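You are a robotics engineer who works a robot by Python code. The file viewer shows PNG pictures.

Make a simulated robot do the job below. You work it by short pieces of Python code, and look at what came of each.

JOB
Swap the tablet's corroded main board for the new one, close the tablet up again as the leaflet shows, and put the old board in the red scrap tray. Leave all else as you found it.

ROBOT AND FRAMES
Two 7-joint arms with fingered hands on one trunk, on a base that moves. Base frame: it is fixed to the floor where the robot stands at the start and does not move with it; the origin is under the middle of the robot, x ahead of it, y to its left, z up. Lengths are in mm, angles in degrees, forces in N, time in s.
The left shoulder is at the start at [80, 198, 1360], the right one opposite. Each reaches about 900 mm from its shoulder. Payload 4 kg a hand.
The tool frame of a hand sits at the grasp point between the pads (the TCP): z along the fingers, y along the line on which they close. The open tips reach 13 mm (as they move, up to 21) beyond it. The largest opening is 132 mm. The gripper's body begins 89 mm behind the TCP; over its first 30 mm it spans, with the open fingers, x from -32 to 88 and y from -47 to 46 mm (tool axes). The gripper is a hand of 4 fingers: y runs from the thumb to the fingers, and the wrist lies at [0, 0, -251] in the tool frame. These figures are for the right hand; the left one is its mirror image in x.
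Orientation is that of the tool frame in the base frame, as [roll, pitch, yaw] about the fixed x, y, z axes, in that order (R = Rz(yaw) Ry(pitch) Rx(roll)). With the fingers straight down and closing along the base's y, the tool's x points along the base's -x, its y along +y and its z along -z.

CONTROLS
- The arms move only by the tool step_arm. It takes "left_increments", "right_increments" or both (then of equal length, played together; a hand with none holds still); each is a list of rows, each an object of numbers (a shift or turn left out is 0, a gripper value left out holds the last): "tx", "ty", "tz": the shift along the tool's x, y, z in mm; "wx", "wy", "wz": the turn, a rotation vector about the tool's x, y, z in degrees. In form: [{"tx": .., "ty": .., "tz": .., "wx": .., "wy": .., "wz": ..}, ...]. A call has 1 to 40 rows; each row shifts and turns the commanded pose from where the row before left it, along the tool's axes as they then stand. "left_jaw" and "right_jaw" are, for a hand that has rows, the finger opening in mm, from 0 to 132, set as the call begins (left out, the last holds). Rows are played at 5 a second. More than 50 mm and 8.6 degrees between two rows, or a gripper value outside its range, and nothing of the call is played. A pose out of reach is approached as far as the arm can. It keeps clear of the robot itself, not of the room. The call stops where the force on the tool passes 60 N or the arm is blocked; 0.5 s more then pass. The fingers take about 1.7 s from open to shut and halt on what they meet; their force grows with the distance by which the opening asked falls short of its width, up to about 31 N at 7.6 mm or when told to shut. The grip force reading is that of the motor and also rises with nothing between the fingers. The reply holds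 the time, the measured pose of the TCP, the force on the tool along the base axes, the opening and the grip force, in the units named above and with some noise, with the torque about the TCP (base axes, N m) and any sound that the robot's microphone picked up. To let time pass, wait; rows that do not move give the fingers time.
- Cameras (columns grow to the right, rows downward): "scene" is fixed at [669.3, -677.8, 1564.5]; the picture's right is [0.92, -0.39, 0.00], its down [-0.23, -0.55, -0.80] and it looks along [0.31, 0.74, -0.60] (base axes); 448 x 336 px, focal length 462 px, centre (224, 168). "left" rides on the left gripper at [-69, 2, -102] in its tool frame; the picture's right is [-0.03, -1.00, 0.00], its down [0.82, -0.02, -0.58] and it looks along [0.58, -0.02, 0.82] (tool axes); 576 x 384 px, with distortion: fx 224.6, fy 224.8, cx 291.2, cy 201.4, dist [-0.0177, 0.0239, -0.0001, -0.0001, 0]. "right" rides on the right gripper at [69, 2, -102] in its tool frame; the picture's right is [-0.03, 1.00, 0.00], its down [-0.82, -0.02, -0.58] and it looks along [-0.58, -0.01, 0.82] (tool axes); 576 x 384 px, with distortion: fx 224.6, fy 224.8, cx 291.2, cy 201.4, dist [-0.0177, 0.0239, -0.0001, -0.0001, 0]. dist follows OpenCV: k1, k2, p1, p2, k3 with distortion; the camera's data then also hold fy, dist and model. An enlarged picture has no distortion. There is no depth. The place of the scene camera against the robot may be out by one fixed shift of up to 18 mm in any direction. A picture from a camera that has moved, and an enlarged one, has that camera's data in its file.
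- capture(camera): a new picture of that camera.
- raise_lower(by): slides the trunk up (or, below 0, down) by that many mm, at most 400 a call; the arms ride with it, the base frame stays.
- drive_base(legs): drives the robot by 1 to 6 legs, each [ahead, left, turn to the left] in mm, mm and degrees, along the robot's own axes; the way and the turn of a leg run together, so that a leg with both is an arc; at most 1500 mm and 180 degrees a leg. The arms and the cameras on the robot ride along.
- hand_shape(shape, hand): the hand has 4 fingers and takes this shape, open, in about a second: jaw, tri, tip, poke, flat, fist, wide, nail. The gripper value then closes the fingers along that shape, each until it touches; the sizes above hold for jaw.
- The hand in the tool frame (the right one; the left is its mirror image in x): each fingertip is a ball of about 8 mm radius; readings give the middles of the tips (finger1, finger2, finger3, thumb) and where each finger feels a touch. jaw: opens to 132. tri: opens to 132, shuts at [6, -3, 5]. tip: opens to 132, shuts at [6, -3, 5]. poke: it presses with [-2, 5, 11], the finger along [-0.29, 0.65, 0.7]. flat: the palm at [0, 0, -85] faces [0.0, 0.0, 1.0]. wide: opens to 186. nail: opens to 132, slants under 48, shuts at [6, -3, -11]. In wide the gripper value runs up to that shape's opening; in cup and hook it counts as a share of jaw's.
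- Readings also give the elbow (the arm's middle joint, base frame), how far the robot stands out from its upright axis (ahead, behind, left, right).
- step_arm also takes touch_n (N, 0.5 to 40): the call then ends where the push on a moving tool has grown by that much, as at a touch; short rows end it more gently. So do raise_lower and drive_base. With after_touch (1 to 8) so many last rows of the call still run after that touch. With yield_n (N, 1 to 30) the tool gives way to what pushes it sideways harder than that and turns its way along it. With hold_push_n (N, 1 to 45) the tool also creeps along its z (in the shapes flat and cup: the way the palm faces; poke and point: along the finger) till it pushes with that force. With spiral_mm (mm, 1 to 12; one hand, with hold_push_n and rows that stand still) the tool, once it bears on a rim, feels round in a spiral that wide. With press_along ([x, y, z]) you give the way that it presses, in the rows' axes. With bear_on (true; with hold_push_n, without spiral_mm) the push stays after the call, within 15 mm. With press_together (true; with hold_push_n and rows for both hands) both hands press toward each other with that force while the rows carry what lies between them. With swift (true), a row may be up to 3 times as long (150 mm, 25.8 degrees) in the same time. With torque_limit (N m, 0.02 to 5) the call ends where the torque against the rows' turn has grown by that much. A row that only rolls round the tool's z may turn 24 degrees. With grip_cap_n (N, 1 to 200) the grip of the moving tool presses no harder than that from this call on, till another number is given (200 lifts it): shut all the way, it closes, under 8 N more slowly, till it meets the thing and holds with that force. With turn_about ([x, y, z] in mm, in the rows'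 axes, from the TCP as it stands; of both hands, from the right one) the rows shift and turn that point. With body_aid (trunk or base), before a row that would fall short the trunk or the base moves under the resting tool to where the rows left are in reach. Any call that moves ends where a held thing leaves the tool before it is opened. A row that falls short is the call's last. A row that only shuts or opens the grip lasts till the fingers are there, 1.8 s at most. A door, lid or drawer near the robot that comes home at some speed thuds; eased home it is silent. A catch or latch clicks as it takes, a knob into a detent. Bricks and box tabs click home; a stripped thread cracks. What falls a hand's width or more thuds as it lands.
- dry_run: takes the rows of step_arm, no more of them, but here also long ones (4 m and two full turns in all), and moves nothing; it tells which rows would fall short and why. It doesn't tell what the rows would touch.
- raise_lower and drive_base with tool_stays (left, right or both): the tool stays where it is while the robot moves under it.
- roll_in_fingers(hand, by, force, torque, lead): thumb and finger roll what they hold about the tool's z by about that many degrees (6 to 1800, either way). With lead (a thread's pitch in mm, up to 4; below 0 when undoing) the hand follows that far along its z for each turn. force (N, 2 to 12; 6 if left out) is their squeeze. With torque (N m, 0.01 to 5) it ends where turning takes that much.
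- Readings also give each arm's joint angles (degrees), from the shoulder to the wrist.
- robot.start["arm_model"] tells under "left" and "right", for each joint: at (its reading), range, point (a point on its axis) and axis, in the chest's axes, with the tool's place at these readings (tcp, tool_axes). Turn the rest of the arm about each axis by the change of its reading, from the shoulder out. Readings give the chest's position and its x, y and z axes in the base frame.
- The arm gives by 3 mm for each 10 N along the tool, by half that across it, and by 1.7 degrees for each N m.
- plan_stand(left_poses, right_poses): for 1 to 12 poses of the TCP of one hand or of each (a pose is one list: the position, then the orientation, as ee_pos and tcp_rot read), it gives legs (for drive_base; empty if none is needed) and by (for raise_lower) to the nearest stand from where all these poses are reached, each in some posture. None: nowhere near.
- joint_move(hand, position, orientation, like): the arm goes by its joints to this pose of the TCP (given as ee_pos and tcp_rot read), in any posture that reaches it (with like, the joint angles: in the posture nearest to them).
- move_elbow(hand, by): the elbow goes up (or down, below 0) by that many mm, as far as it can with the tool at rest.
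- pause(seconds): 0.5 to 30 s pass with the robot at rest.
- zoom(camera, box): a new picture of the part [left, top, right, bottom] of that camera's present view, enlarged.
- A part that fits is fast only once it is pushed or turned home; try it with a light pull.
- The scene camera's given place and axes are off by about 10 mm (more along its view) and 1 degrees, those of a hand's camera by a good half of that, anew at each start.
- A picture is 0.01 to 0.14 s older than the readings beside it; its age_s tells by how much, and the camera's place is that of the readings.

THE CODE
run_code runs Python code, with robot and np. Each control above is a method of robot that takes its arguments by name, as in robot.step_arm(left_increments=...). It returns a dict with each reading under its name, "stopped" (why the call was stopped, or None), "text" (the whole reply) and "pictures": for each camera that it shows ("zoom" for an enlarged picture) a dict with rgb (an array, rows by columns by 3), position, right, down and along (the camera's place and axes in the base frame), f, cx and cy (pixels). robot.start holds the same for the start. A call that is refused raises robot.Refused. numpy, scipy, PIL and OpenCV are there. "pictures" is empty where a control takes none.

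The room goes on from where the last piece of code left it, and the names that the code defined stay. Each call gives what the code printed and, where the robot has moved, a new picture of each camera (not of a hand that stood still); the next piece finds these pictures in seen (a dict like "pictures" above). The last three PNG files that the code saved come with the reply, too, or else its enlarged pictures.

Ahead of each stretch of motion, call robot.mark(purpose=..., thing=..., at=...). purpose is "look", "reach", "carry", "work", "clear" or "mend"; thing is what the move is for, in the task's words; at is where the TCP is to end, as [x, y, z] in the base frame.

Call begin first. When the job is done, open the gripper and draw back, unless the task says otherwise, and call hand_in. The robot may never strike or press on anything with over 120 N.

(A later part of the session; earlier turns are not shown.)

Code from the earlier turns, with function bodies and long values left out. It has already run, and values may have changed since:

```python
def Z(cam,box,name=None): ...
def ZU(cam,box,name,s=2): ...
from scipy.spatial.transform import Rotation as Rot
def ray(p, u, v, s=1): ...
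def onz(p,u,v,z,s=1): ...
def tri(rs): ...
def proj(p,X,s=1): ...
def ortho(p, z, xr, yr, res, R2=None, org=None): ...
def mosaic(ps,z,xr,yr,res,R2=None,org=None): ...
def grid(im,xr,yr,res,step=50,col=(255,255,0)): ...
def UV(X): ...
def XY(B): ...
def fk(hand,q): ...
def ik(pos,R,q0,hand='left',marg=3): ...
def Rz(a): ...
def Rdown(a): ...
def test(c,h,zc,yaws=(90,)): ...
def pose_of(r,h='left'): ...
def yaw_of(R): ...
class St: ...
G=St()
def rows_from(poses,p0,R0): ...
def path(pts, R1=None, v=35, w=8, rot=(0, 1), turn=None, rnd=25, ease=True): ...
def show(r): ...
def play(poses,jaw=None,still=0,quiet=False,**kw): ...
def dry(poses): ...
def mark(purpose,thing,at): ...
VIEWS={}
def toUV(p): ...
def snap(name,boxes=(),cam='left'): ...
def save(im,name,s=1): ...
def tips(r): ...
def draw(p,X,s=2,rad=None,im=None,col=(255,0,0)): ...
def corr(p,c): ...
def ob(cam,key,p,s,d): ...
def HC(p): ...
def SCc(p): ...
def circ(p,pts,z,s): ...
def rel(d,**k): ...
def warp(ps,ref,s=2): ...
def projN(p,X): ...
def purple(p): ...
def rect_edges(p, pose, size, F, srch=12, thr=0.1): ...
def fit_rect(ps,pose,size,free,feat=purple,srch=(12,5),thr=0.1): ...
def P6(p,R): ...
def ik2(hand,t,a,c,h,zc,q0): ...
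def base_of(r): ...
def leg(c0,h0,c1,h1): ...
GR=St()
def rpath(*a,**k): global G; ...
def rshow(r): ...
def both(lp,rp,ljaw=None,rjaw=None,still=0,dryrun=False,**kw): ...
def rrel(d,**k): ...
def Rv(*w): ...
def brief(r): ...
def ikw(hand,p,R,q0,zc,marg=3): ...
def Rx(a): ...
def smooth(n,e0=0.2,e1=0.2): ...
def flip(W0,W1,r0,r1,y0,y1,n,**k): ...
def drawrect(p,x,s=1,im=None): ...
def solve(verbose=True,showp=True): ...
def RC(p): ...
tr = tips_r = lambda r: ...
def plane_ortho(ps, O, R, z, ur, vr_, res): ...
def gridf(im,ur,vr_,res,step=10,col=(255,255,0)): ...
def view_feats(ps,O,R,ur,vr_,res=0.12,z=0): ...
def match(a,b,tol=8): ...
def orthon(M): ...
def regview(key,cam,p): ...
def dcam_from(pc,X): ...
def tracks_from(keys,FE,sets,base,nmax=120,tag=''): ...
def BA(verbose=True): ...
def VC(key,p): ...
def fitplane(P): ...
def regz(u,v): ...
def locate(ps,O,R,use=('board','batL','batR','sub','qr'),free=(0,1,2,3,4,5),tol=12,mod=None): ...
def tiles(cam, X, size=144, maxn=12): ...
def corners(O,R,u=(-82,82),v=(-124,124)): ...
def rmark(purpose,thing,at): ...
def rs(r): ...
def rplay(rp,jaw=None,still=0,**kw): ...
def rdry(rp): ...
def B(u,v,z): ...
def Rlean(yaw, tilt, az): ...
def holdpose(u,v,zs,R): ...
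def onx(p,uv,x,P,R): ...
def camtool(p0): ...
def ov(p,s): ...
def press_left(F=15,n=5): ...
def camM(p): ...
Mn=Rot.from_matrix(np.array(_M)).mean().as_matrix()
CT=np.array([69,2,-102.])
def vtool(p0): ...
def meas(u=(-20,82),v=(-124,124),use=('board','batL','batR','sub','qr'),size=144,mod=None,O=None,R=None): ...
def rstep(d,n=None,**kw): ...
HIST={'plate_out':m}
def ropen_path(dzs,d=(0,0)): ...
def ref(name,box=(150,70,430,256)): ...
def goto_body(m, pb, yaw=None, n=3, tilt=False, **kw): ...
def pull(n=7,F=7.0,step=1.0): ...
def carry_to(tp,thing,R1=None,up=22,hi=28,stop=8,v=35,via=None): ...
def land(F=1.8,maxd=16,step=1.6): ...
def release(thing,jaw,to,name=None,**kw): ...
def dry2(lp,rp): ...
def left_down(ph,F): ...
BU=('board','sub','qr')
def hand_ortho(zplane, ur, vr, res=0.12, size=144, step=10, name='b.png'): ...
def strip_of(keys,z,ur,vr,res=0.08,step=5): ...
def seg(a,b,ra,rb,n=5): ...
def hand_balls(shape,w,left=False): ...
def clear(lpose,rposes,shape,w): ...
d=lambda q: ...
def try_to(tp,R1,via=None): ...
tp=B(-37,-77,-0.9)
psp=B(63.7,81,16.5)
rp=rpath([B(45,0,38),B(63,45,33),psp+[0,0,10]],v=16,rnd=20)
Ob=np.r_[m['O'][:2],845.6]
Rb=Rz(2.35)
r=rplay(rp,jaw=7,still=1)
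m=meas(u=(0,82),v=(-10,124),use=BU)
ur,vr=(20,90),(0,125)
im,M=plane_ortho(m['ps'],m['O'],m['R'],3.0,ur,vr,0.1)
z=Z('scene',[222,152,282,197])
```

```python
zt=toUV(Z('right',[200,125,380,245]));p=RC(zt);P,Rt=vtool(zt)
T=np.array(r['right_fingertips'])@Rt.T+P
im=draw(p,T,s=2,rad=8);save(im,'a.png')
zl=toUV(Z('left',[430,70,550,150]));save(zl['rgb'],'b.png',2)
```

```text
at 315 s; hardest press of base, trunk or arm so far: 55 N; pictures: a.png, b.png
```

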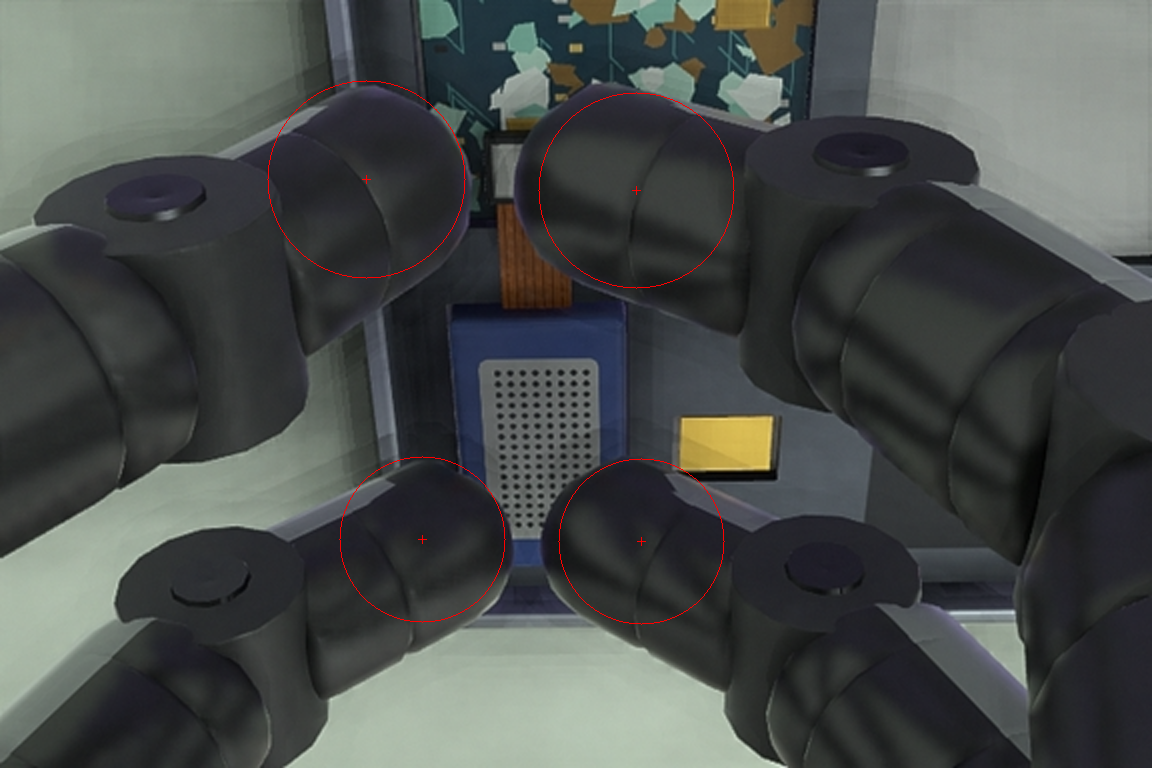

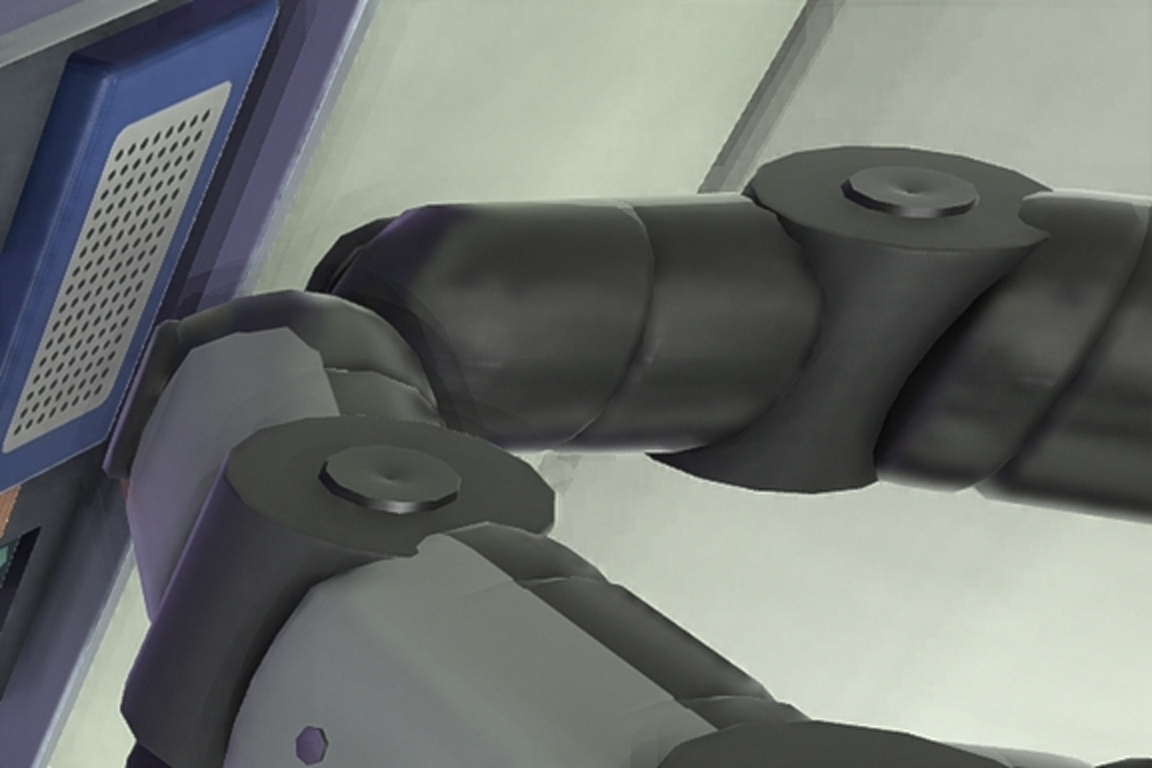

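```python
def onxs(p,uv,x,P,R,s):
    o,d=ray(p,uv[0],uv[1],s);o=R.T@(o-P);d=R.T@d;return o+d*(x-o[0])/d[0]
for nm,uv,x in [('f3',(211,574),-8.5),('f2',(825,566),-8.5),('th',(155,193),28),('f1',(862,151),27.5)]:
    print(nm,onxs(p,uv,x,P,Rt,2))
zz=HIST['batL_seated']['z'];save(zz['rgb'],'a.png',2)
zz2=HIST['sflex_park']['z'];save(zz2['rgb'],'b.png',2)
```

```text
f3 [ -8.5  -26.09 -11.05]
f2 [ -8.5   24.94 -11.42]
th [ 28.   -22.14 -16.58]
f1 [ 27.5   24.82 -11.04]
at 315 s; hardest press of base, trunk or arm so far: 55 N; pictures: a.png, b.png
```

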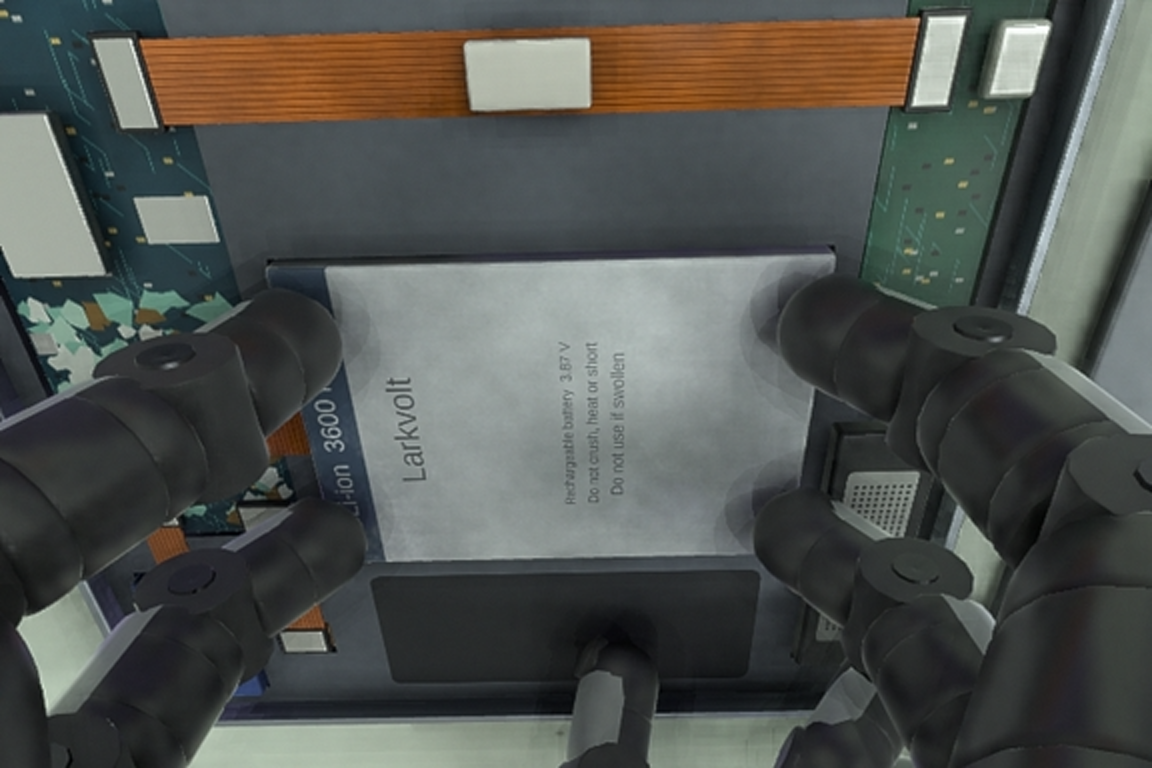

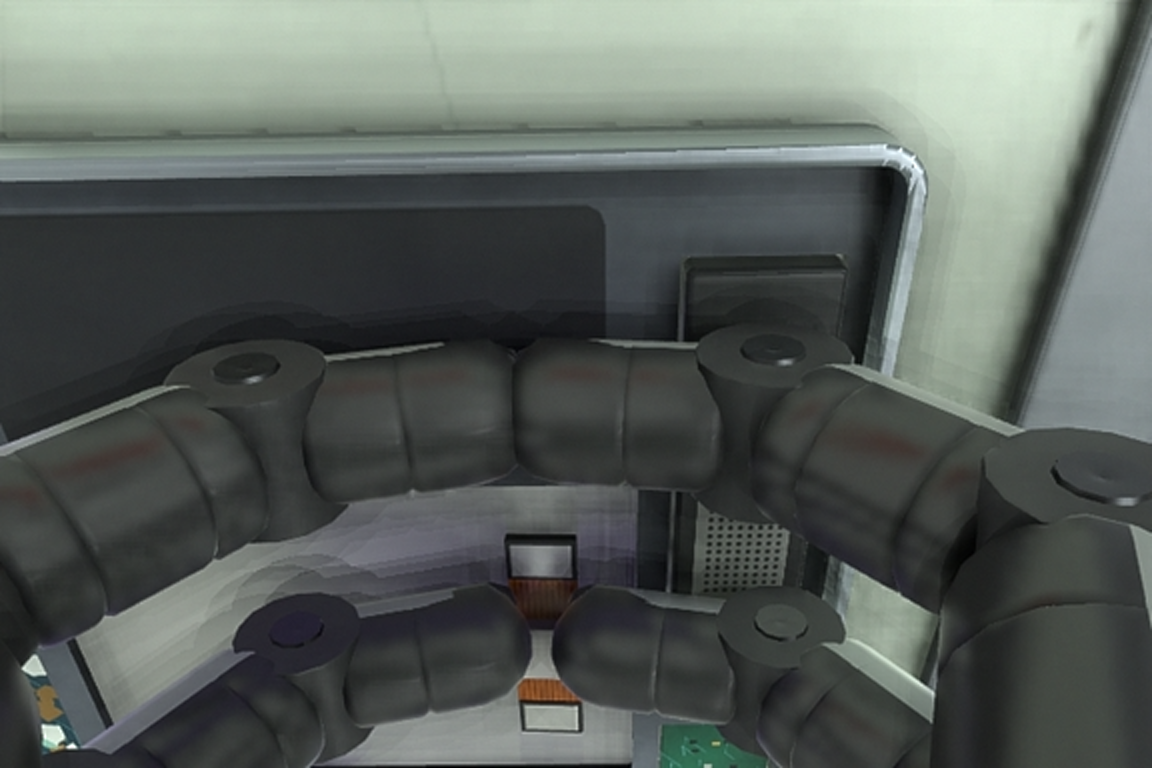

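```python
st=robot.start['pictures']
ims=[]
cands=[('start_l',toUV(st['left'])),('start_r',toUV(st['right']))]+[(k,VIEWS[k]['full']) for k in VIEWS if isinstance(VIEWS[k],dict) and 'full' in VIEWS[k]]
X=np.array([[1147,-66,1114],[1021,-66,839.]]);ok=[]
for k,p in cands:
    uv=projN(p,X);dd=(X-p['position'])@p['along']
    print(k,np.round(p['position']),np.round(uv).tolist(),np.round(dd))
    if dd[0]>0 and 0<uv[0,0]<576 and 0<uv[0,1]<384: ok.append((k,p))
print([k for k,p in ok])
if ok: save(np.vstack([draw(p,X,s=1) for k,p in ok[:3]]),'a.png',1.5)
pr=RC(toUV(robot.capture(camera='right')['pictures']['right']));save(draw(pr,np.array([[1021,-66,841],[1100,-66,841],[1180,-66,841],[1069,-66,940]]),s=2),'b.png')
```

```text
start_l [ 452.   37. 1051.] [[326.0, 471.0], [570.0, 4600.0]] [-455. -160.]
start_r [ 245. -214. 1120.] [[506.0, 554.0], [422.0, 347.0]] [477. 632.]
v0 [ 616. -533. 1051.] [[-173424.0, 61253.0], [-120.0, 285.0]] [ 87. 338.]
v1 [1062. -159. 1019.] [[143.0, 235.0], [168.0, -380.0]] [-131.   92.]
v1b [1062. -159. 1019.] [[143.0, 235.0], [168.0, -380.0]] [-131.   92.]
v2 [1056. -152.  971.] [[167.0, 182.0], [30.0, -982.0]] [-166.   57.]
cover_grip [1057. -153.  968.] [[170.0, 182.0], [-12.0, -1128.0]] [-169.   55.]
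cover_lift [1057. -152.  975.] [[165.0, 185.0], [61.0, -834.0]] [-162.   61.]
A0 [1039. -168.  978.] [[133.0, 208.0], [-17.0, -1993.0]] [-165.   52.]
A1 [1037. -170.  963.] [[139.0, 205.0], [-512.0, -5055.0]] [-177.   41.]
A1r [1026. -417. 1005.] [[-493.0, 2517.0], [296.0, 328.0]] [115. 339.]
A2r [1048. -407.  964.] [[-4406.0, 18104.0], [314.0, 356.0]] [ 75. 299.]
A3r [1046. -407.  946.] [[-13478.0, 52115.0], [313.0, 371.0]] [ 62. 285.]
A4r [1047. -405.  947.] [[-12762.0, 48719.0], [312.0, 368.0]] [ 62. 285.]
A5 [1037. -166.  967.] [[132.0, 197.0], [-363.0, -4155.0]] [-171.   42.]
A6 [1032. -167.  963.] [[118.0, 198.0], [-823.0, -7210.0]] [-170.   37.]
A7r [ 986. -395.  957.] [[650501.0, 875715.0], [658.0, 285.0]] [ 34. 192.]
A7 [1030. -164.  966.] [[106.0, 199.0], [-446.0, -4565.0]] [-164.   41.]
A8 [1030. -165.  966.] [[106.0, 200.0], [-484.0, -4738.0]] [-164.   41.]
A9 [1027. -166.  970.] [[81.0, 214.0], [-448.0, -3738.0]] [-155.   44.]
A10 [1017. -167.  968.] [[112.0, 195.0], [394.0, -2791.0]] [-172.   46.]
A11 [1017. -168.  966.] [[113.0, 193.0], [403.0, -3703.0]] [-173.   43.]
A12 [1016. -167.  974.] [[104.0, 199.0], [364.0, -2022.0]] [-167.   51.]
Z0 [1017. -168. 1154.] [[-186812.0, 144774.0], [291.0, -114.0]] [-20. 198.]
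Z1 [ 950. -152. 1222.] [[10033873.0, -8302582.0], [349.0, -164.0]] [ 13. 220.]
B0r [ 919. -402. 1193.] [[84.0, 406.0], [242.0, 233.0]] [258. 483.]
B0s [ 464. -832. 1564.] [[248.0, 61.0], [208.0, 174.0]] [1091. 1192.]
B0rt [ 919. -402. 1193.] [[84.0, 406.0], [242.0, 233.0]] [258. 483.]
B1r [ 919. -404. 1011.] [[-2144.0, 3762.0], [222.0, 320.0]] [110. 335.]
B2r [ 949. -293.  965.] [[96783235720478.0, -147708498521063.0], [215.0, 314.0]] [ -1. 230.]
B3r [ 948. -293.  966.] [[-972835869.0, 1404927405.0], [220.0, 310.0]] [  7. 233.]
B4r [1002. -301.  965.] [[-208167.0, 358379.0], [294.0, 312.0]] [ 33. 240.]
B4z [1002. -301.  965.] [[-208167.0, 358379.0], [294.0, 312.0]] [ 33. 240.]
['B0s']
at 315 s; hardest press of base, trunk or arm so far: 55 N; pictures: a.png, b.png
```

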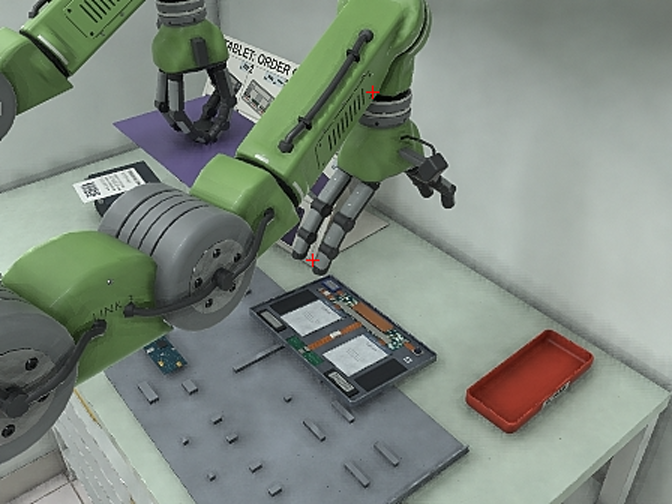

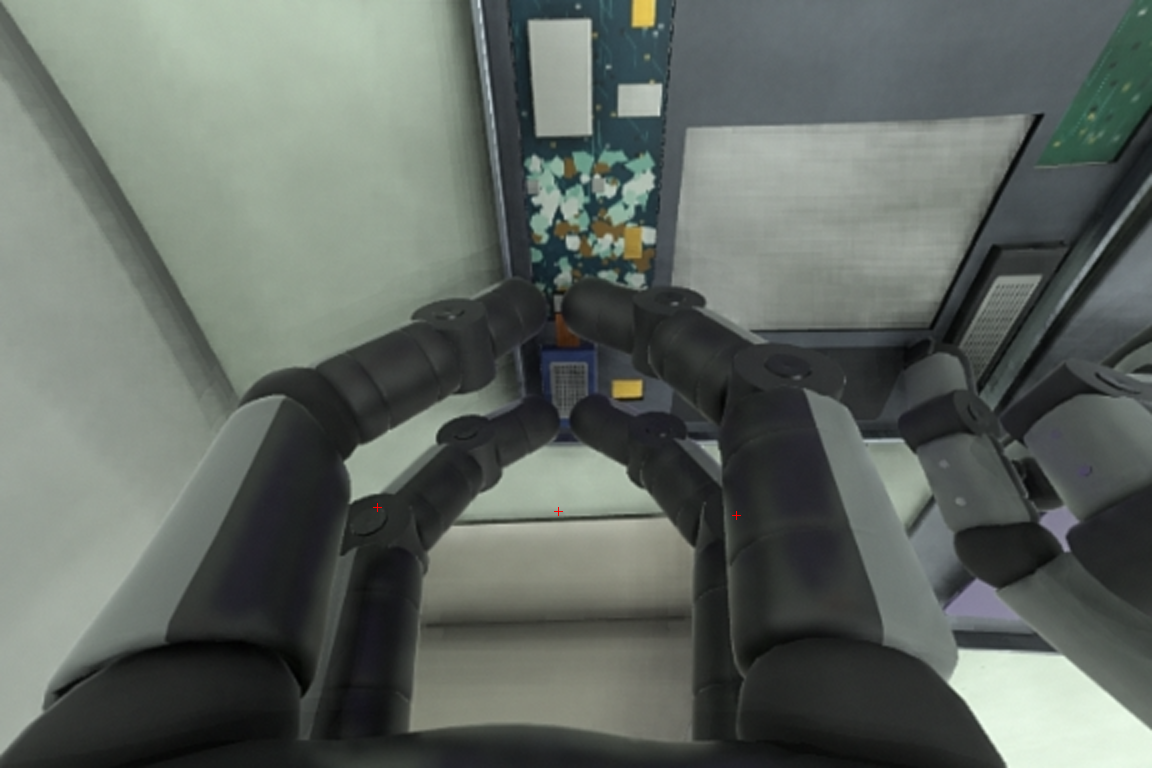

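```python
def vtool(p0):
    R=camM(p0)@Mn.T;return p0['position']-R@CT+R@[0,-0.35,0],R
m=meas(u=(0,82),v=(-10,124),use=BU)
def to_point(m,tpt,bpt,Rtb=None,n=3):
    # rows that bring the tool point tpt to the body point bpt, with the tool turned to Rtb (in the body's axes)
    Rtb=m['Rb'] if Rtb is None else Rtb
    pb=np.array(bpt,float)-Rtb@np.array(tpt,float);d=m['R']@(pb-m['pb']);w=Rot.from_matrix(m['R']@Rtb@m['Rb'].T@m['R'].T).as_rotvec()
    return [(GR.p+d*i/n,Rot.from_rotvec(w*i/n).as_matrix()@GR.R) for i in range(1,n+1)]
def at_point(m,tpt): return m['pb']+m['Rb']@np.array(tpt,float)
NS=[18,-1.6,14.85];Rsp=Rv(5.5,-0.3,0)@Rdown(270)
rp=to_point(m,NS,[63.7,97.5,8.5],Rsp,n=5)
print(clear(pose_of(r),rp,'jaw',8))
if rdry(rp):
    r=rplay(rp,still=2,touch_n=4);print(r['right_fingertips'])
    m=meas(u=(-20,82),v=(10,124),use=BU);print(at_point(m,NS))
    ur,vr=(20,90),(30,135);im,M=plane_ortho(m['ps'],m['O'],m['R'],3.0,ur,vr,0.1);save(gridf(im,ur,vr,0.1),'b.png')
    z=Z('scene',[210,142,270,187]);save(z['rgb'],'a.png',2)
```

```text
locate n 53 inl 48 med 0.06 [1035.87 -237.94  844.02] [ 0.27 -1.02  2.63]
tool in body [65.58 80.37 25.25] yaw 270.10 tilt [-0.74 -0.52] spread [0. 0. 0.]
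[28. 27. 26. 26. 27.]
5 every row is in reach
t 317.1 | R [1089.92 -120.55  872.2 ] err [ 0.72 -0.35  0.27] rerr [-0.01 -0.3  -0.28] F [-0.21  0.04 -0.19] T [0.   0.05 0.04] w 7.5 gf 0.0 | LF [-1.46  0.25 23.76] | touch None
[[18.1, 11.7, 5.5], [-18.4, 11.5, 4.4], [-18.2, -11.6, 4.8], [19.2, -12.0, 5.1]]
locate n 81 inl 77 med 0.06 [1036.82 -236.91  845.96] [1.22 0.4  2.77]
tool in body [ 60.86 114.92  24.08] yaw 270.27 tilt [1.47 4.68] spread [0. 0. 0.]
[62.93 98.19  7.86]
at 317 s; hardest press of base, trunk or arm so far: 55 N; pictures: scene, right, b.png, a.png
```

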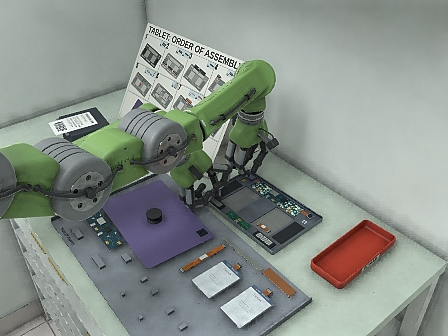

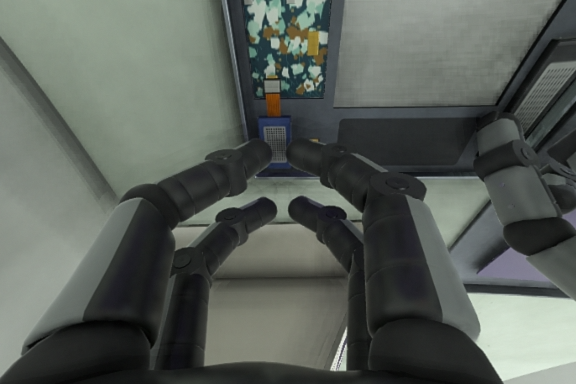

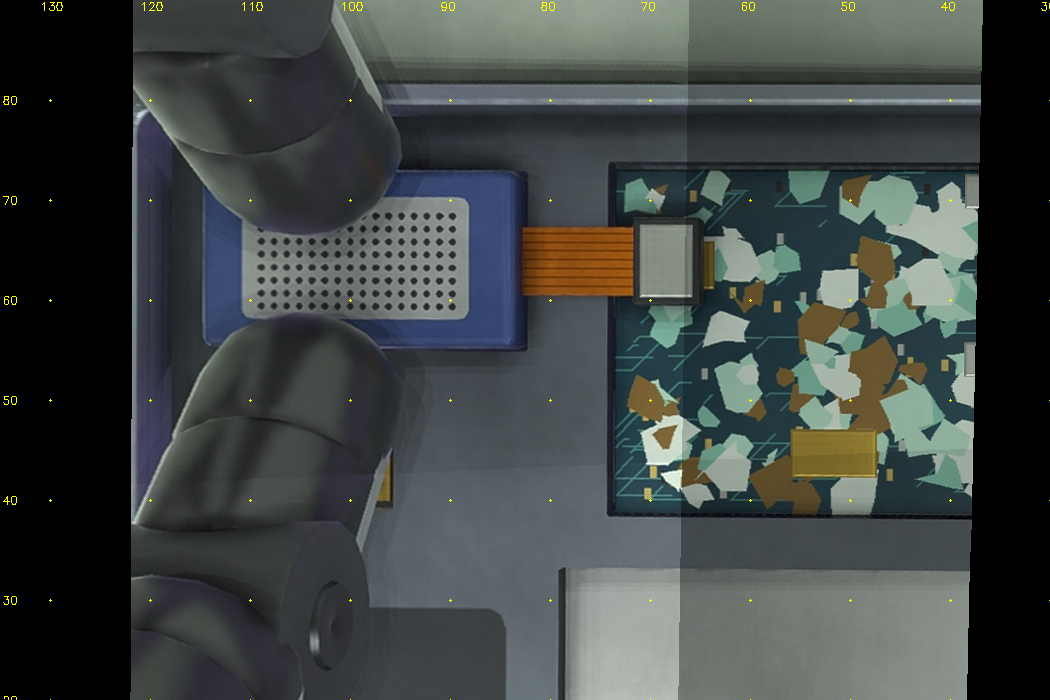

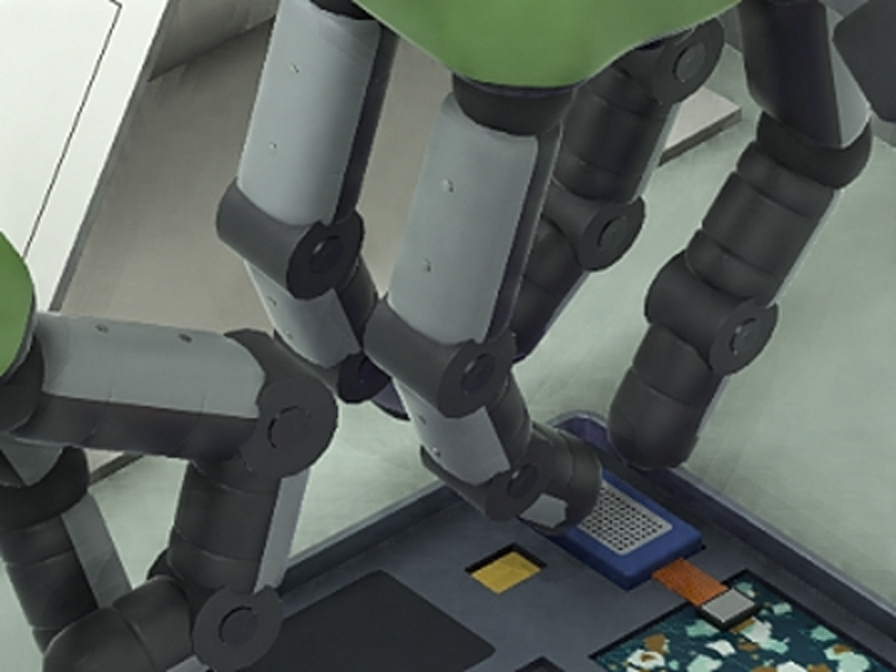

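```python
def meas(u=(-82,82),v=(-124,124),use=BU,size=144,mod=None,free=(0,1,2,5),tilt=None):
    full,ts=tiles('right',corners(Ob,Rb,u,v),size=size);ps=[RC(t) for t in ts]
    P,Rt=vtool(ts[0]);y=np.radians(yaw_of(Rt)-270)
    if tilt is None: tilt=(0.15,-0.1-0.45*np.sin(y))
    O_,R_=locate(ps,Ob,Rv(tilt[0],tilt[1],0)@Rb,use=use,mod=mod,free=free)
    pb=R_.T@(P-O_);Rtb=R_.T@Rt
    print('tool in body',pb,'yaw %.2f'%yaw_of(Rtb),'tilt',Rtb[:2,2]*57.3)
    return dict(ps=ps,O=O_,R=R_,pb=pb,Rb=Rtb,P=P,Rt=Rt,full=RC(full),raw=ts)
m=meas(u=(-20,82),v=(10,124));print(at_point(m,NS))
rp=to_point(m,NS,[63.0,97.5,4.5],Rsp,n=2);rp+=[(rp[-1][0]+[0,0,-1.1*i],rp[-1][1]) for i in range(1,4)]
r=rplay(rp,still=2,touch_n=2.0);print(r['right_fingertips'])
m=meas(u=(-20,82),v=(10,124));print(at_point(m,NS))
z=Z('right',[220,90,340,190]);save(z['rgb'],'b.png',1.8)
z=Z('scene',[230,160,270,190]);save(z['rgb'],'a.png',2)
```

```text
locate n 81 inl 79 med 0.07 [1036.76 -236.87  846.55] [ 0.15 -0.13  2.74]
tool in body [ 61.07 114.43  25.14] yaw 270.26 tilt [0.97 5.77]
[63.   98.02  8.59]
t 318.7 | R [1091.01 -118.88  865.1 ] err [1.53 1.73 0.61] rerr [-0.01 -0.79 -0.08] F [-0.02 -0.09  0.22] T [0.01 0.02 0.  ] w 7.5 gf 0.0 | LF [-1.26 -0.37 23.93] | touch None
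[[18.1, 11.7, 5.5], [-18.4, 11.5, 4.4], [-18.2, -11.6, 4.8], [19.2, -12.0, 5.1]]
locate n 73 inl 70 med 0.07 [1035.98 -236.79  844.86] [ 0.15 -0.13  2.79]
tool in body [ 61.32 114.15  19.21] yaw 270.21 tilt [0.59 5.41]
[63.14 97.64  2.75]
at 319 s; hardest press of base, trunk or arm so far: 55 N; pictures: scene, right, b.png, a.png
```

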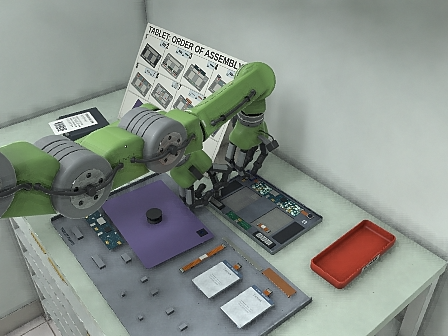

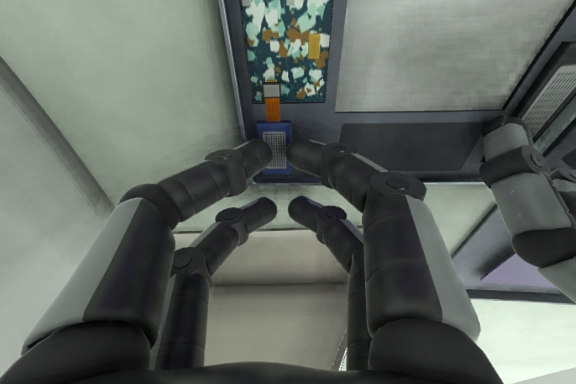

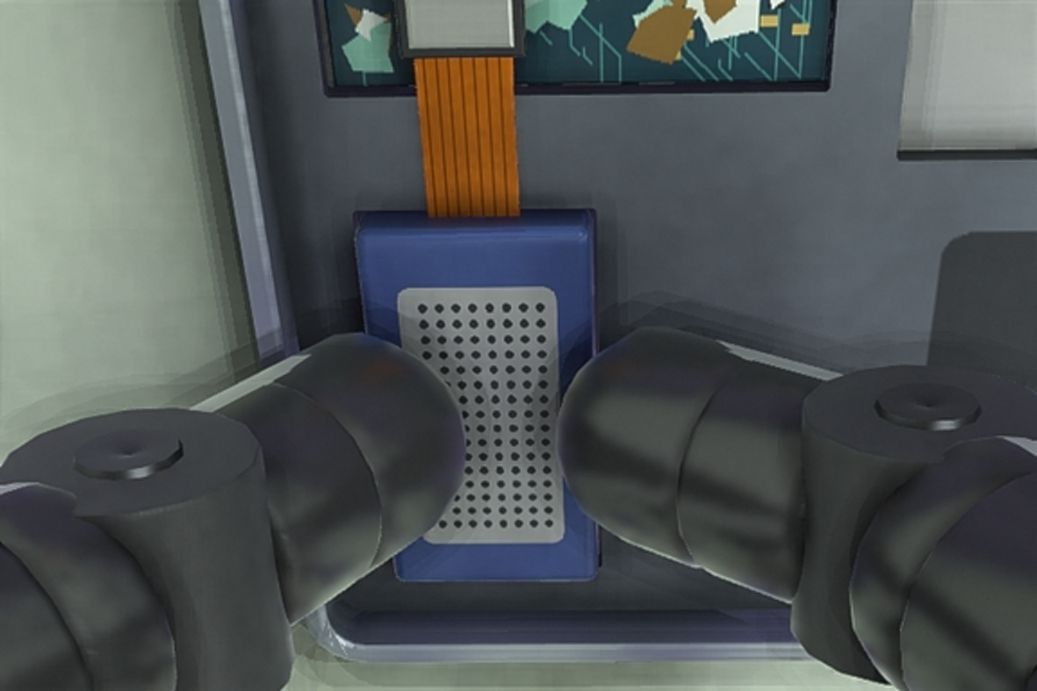

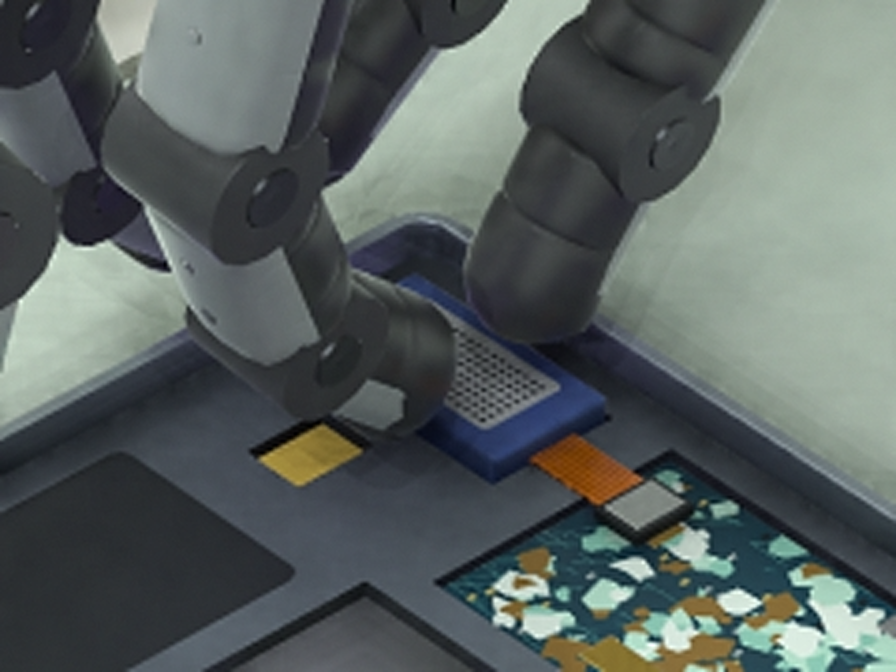

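```python
r=rplay([],still=5,hold_push_n=3,press_along=[float(x) for x in GR.R.T@[0,0,-1.]]);print(r['right_fingertips'])
m=meas(u=(-20,82),v=(10,124));print(at_point(m,NS))
for t in r.get('right_touch') or []:
    if t: print('touch in body',at_point(m,t))
```

```text
t 320.1 | R [1092.12 -120.12  862.2 ] err [0. 0. 0.] rerr [-0.2 -1.  -0.2] F [ 0.32 -0.1   1.81] T [-0.08 -0.09 -0.01] w 6.3 gf 0.0 | LF [-1.28  0.   23.43] | touch [None, None, None, [19.4, -10.8, 13.8]]
[[18.1, 11.7, 5.5], [-18.4, 11.5, 4.4], [-18.2, -11.6, 4.8], [19.2, -12.0, 5.1]]
locate n 77 inl 74 med 0.08 [1035.01 -235.69  844.31] [ 0.15 -0.13  2.59]
tool in body [ 62.55 114.17  16.4 ] yaw 270.28 tilt [0.88 5.35]
[64.47 97.64 -0.04]
touch in body [73.65 96.18  1.02]
at 320 s; hardest press of base, trunk or arm so far: 55 N; pictures: scene, 1297_zoom.png, 1298_zoom.png, 1299_zoom.png
```

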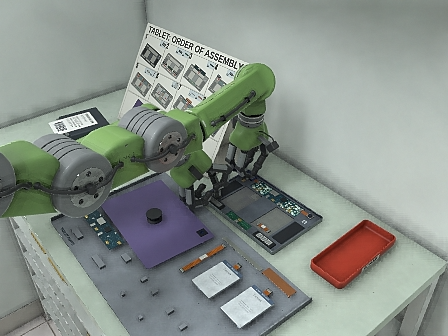

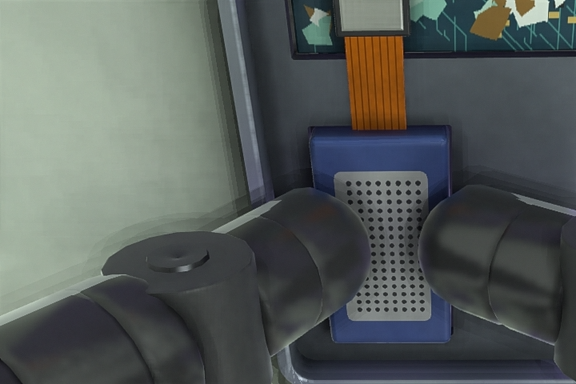

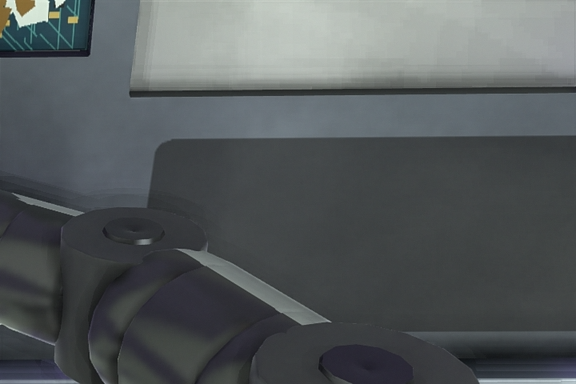

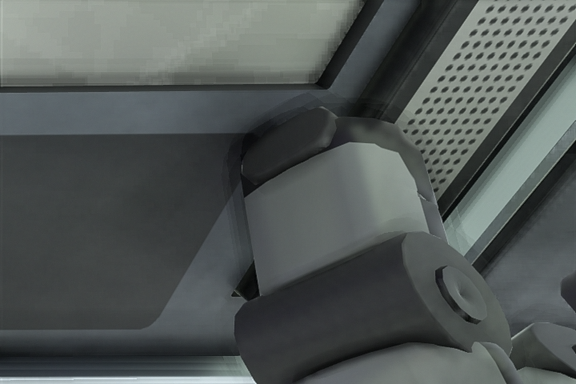

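```python
r=rplay([(GR.p+[-0.6,0,1.7],GR.R)],still=2)
m=meas(u=(-20,82),v=(10,124));print(at_point(m,NS))
if 0.2<at_point(m,NS)[2]<1.7:
    r=rplay([],jaw=0,still=4,grip_cap_n=15);print(r['right_fingertips'])
    m=meas(u=(-20,82),v=(10,124));print(at_point(m,NS))
    for t in r.get('right_touch') or []:
        if t: print('touch in body',at_point(m,t))
z=Z('right',[220,90,340,190]);save(z['rgb'],'b.png',1.8)
```

```text
t 320.8 | R [1091.69 -119.8   863.4 ] err [ 0.17  0.33 -0.5 ] rerr [-0.11 -0.8  -0.28] F [ 0.04 -1.1   1.94] T [-0.07 -0.07  0.  ] w 6.3 gf 0.0 | LF [-1.48  0.06 23.16] | touch [None, None, None, [19.4, -11.5, 12.7]]
locate n 82 inl 80 med 0.06 [1035.37 -236.94  846.13] [ 0.15 -0.13  2.64]
tool in body [ 62.1  114.38  16.73] yaw 270.22 tilt [0.73 5.32]
[63.95 97.84  0.29]
t 322.6 | R [1092.28 -119.55  863.8 ] err [ 0.76  0.58 -0.1 ] rerr [-0.11 -0.8  -0.28] F [ 1.29 -0.54  2.78] T [-0.12 -0.02 -0.02] w 0.2 gf 15.1 | LF [-0.9   0.07 23.21] | touch [[21.3, 8.4, 13.6], None, None, [16.9, -10.2, 13.1]]
[[17.6, 9.1, 5.3], [-17.9, 5.4, 4.6], [-18.0, -5.5, 3.7], [19.3, -8.6, 5.5]]
locate n 73 inl 69 med 0.06 [1035.25 -236.91  846.17] [ 0.15 -0.13  2.56]
tool in body [ 62.59 114.61  17.  ] yaw 270.30 tilt [0.75 5.34]
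[64.48 98.08  0.56]
touch in body [54.48 94.64  1.37]
touch in body [73.05 99.05  2.53]
at 323 s; hardest press of base, trunk or arm so far: 55 N; pictures: scene, right, b.png
```

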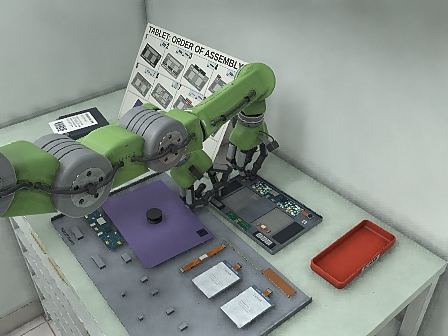

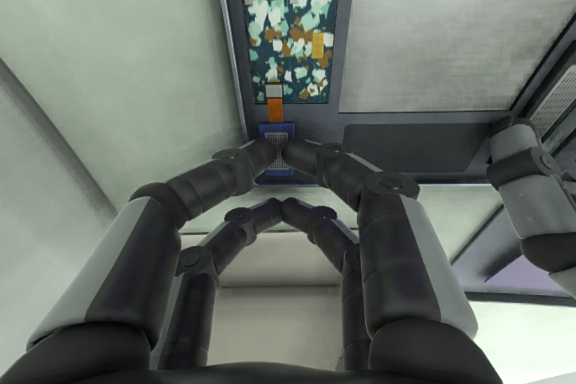

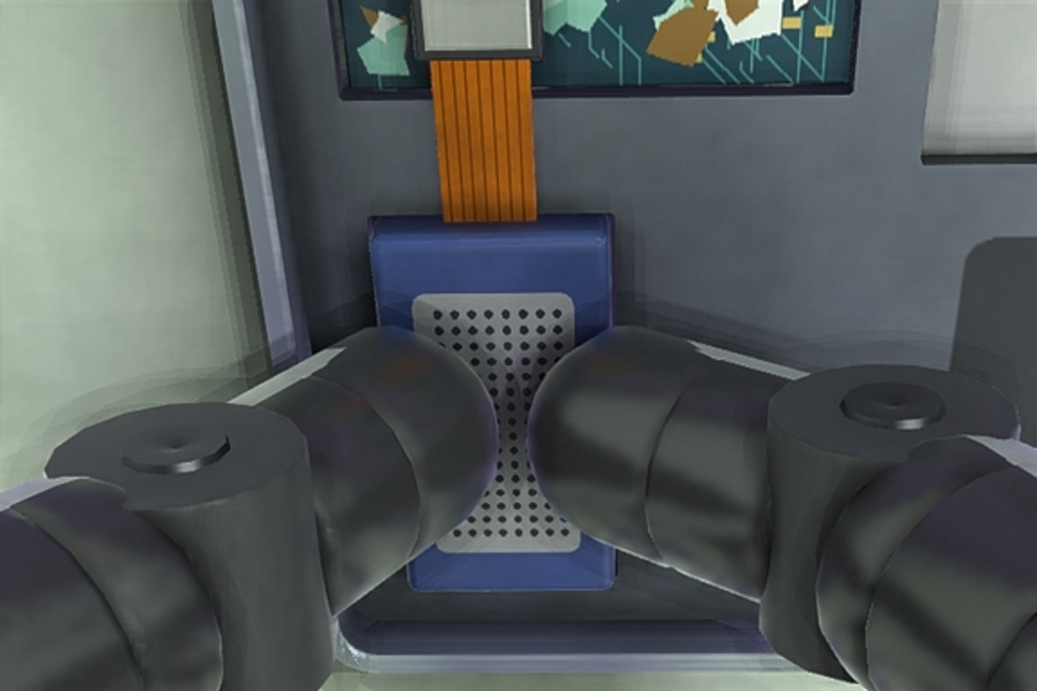

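```python
ref('spk_seated',(200,60,360,200));HIST['spk_grip']=m
rmark('work','pull the blue speaker out of its seat',GR.p+[0,0,9])
r=rplay([(GR.p+[0,0,1.0*i],GR.R) for i in range(1,11)],still=1);print(r['right_fingertips'])
z=Z('right',[220,70,340,190]);save(z['rgb'],'b.png',1.8)
z=Z('scene',[230,156,270,186]);save(z['rgb'],'a.png',2)
```

```text
t 325.2 | R [1090.6  -118.87  873.  ] err [-0.92  1.25 -0.9 ] rerr [-0.02 -0.69 -0.27] F [0.74 0.42 0.6 ] T [ 0.01  0.02 -0.02] w 0.2 gf 14.8 | LF [-1.01 -0.65 23.5 ] | touch [[19.0, 7.3, 15.0], None, None, [18.8, -10.3, 14.4]]
   ! heard: pop
[[17.3, 8.4, 4.8], [-17.9, 5.4, 4.6], [-18.0, -5.5, 3.7], [19.3, -8.6, 5.5]]
at 325 s; hardest press of base, trunk or arm so far: 55 N; pictures: scene, right, b.png, a.png
```

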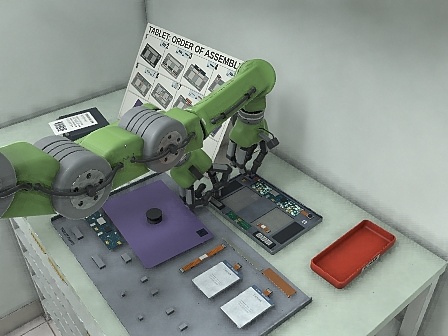

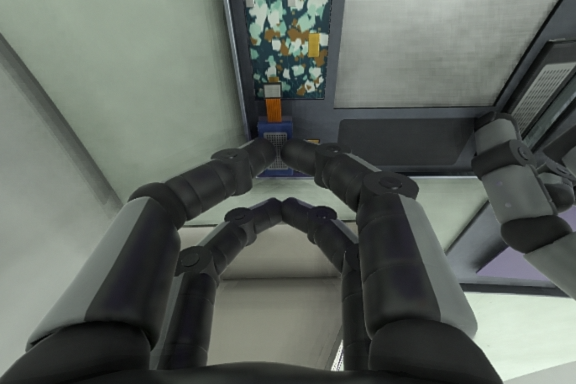

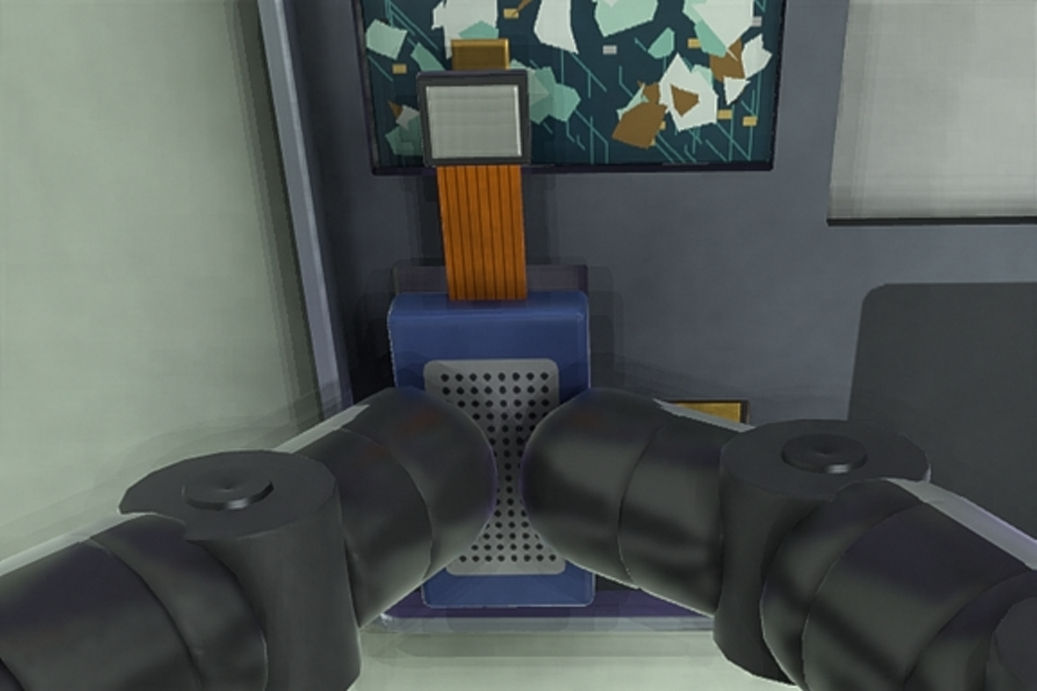

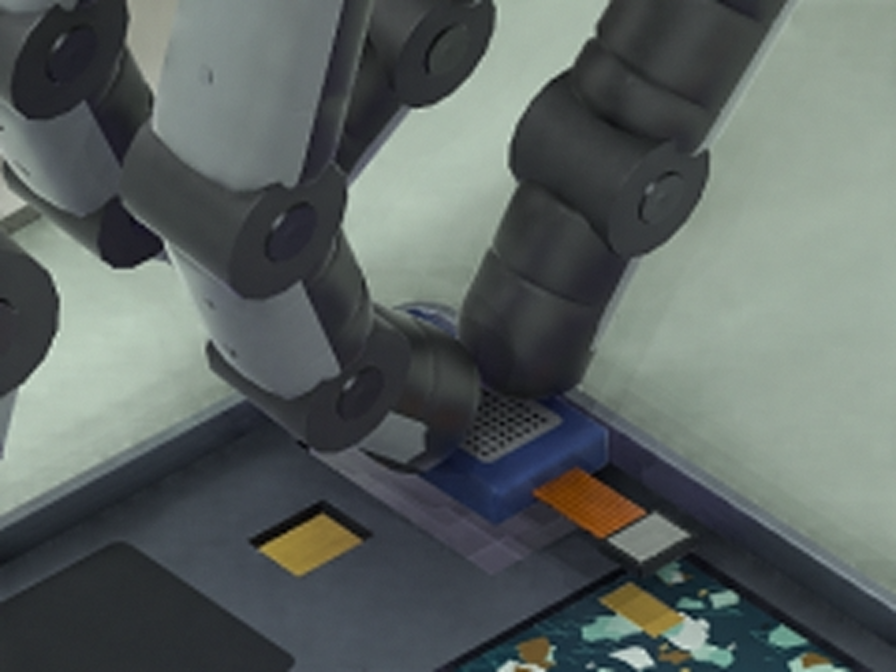

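```python
m=meas(u=(-20,82),v=(10,124));HIST['spk_out']=m
z=ref('spk_out_img',(200,60,360,200))
save(np.hstack([HIST['spk_seated']['z']['rgb'],z['rgb']]),'a.png',1.3)
def tool_for(m,tpt,bpt,Rtb=None): return to_point(m,tpt,bpt,Rtb,n=1)[0][0]
tp=tool_for(m,NS,[-8,-43.5,1.2])
rp=rpath([tool_for(m,NS,[64,92,16]),tool_for(m,NS,[55,20,22]),tool_for(m,NS,[-8,-43.5,22]),tp+[0,0,8]],v=25,rnd=14)
print(clear(pose_of(r),rp,'jaw',2))
if rdry(rp):
    rmark('carry','blue speaker to the empty battery bay',tp)
    r=rplay(rp)
    if not r['stopped']: r=land(F=1.8,maxd=14,step=1.3)
m=meas(u=(-82,82),v=(-124,30));print(at_point(m,NS))
ur,vr=(-60,40),(-110,10);im,M=plane_ortho(m['ps'],m['O'],m['R'],0.0,ur,vr,0.12);save(gridf(im,ur,vr,0.12),'b.png')
```

```text
locate n 69 inl 68 med 0.05 [1034.59 -236.42  845.38] [ 0.15 -0.12  2.53]
tool in body [ 61.58 113.8   25.93] yaw 270.28 tilt [0.6  5.36]
[30. 27. 24. 22. 24. 28. 39. 55. 63. 63.]
10 every row is in reach
t 327.6 | R [1025.18 -263.45  872.3 ] err [-1.21  0.44 -0.81] rerr [ 0.07 -0.39 -0.24] F [0.14 0.89 0.4 ] T [-0.   -0.01 -0.01] w 0.2 gf 15.1 | LF [-1.71 -0.56 23.4 ] | touch [[22.1, 7.6, 14.2], None, None, [21.8, -10.7, 13.9]]
t 329.6 | R [1024.01 -262.81  864.1 ] err [0. 0. 0.] rerr [-0.04 -0.3  -0.23] F [ 0.02 -1.04  0.8 ] T [ 0.02 -0.01  0.01] w 0.7 gf 15.2 | LF [-1.33 -0.67 23.3 ] | touch [[20.5, 7.6, 14.2], None, None, [21.5, -11.1, 14.6]]
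   ! stopped in row 8 (right hand): the force on the tool changed by as much as was asked; the commanded pose now lies on the row's line, as far along as the tool got
[[17.3, 8.4, 4.8], [-17.9, 5.4, 4.6], [-18.0, -5.5, 3.7], [19.5, -9.4, 4.8]]
locate n 253 inl 218 med 0.08 [1035.58 -235.97  845.35] [ 0.15 -0.13  2.23]
tool in body [-11.3  -26.28  18.88] yaw 270.65 tilt [0.28 5.53]
[ -9.42 -42.74   2.37]
at 330 s; hardest press of base, trunk or arm so far: 55 N; pictures: scene, right, a.png, b.png
```

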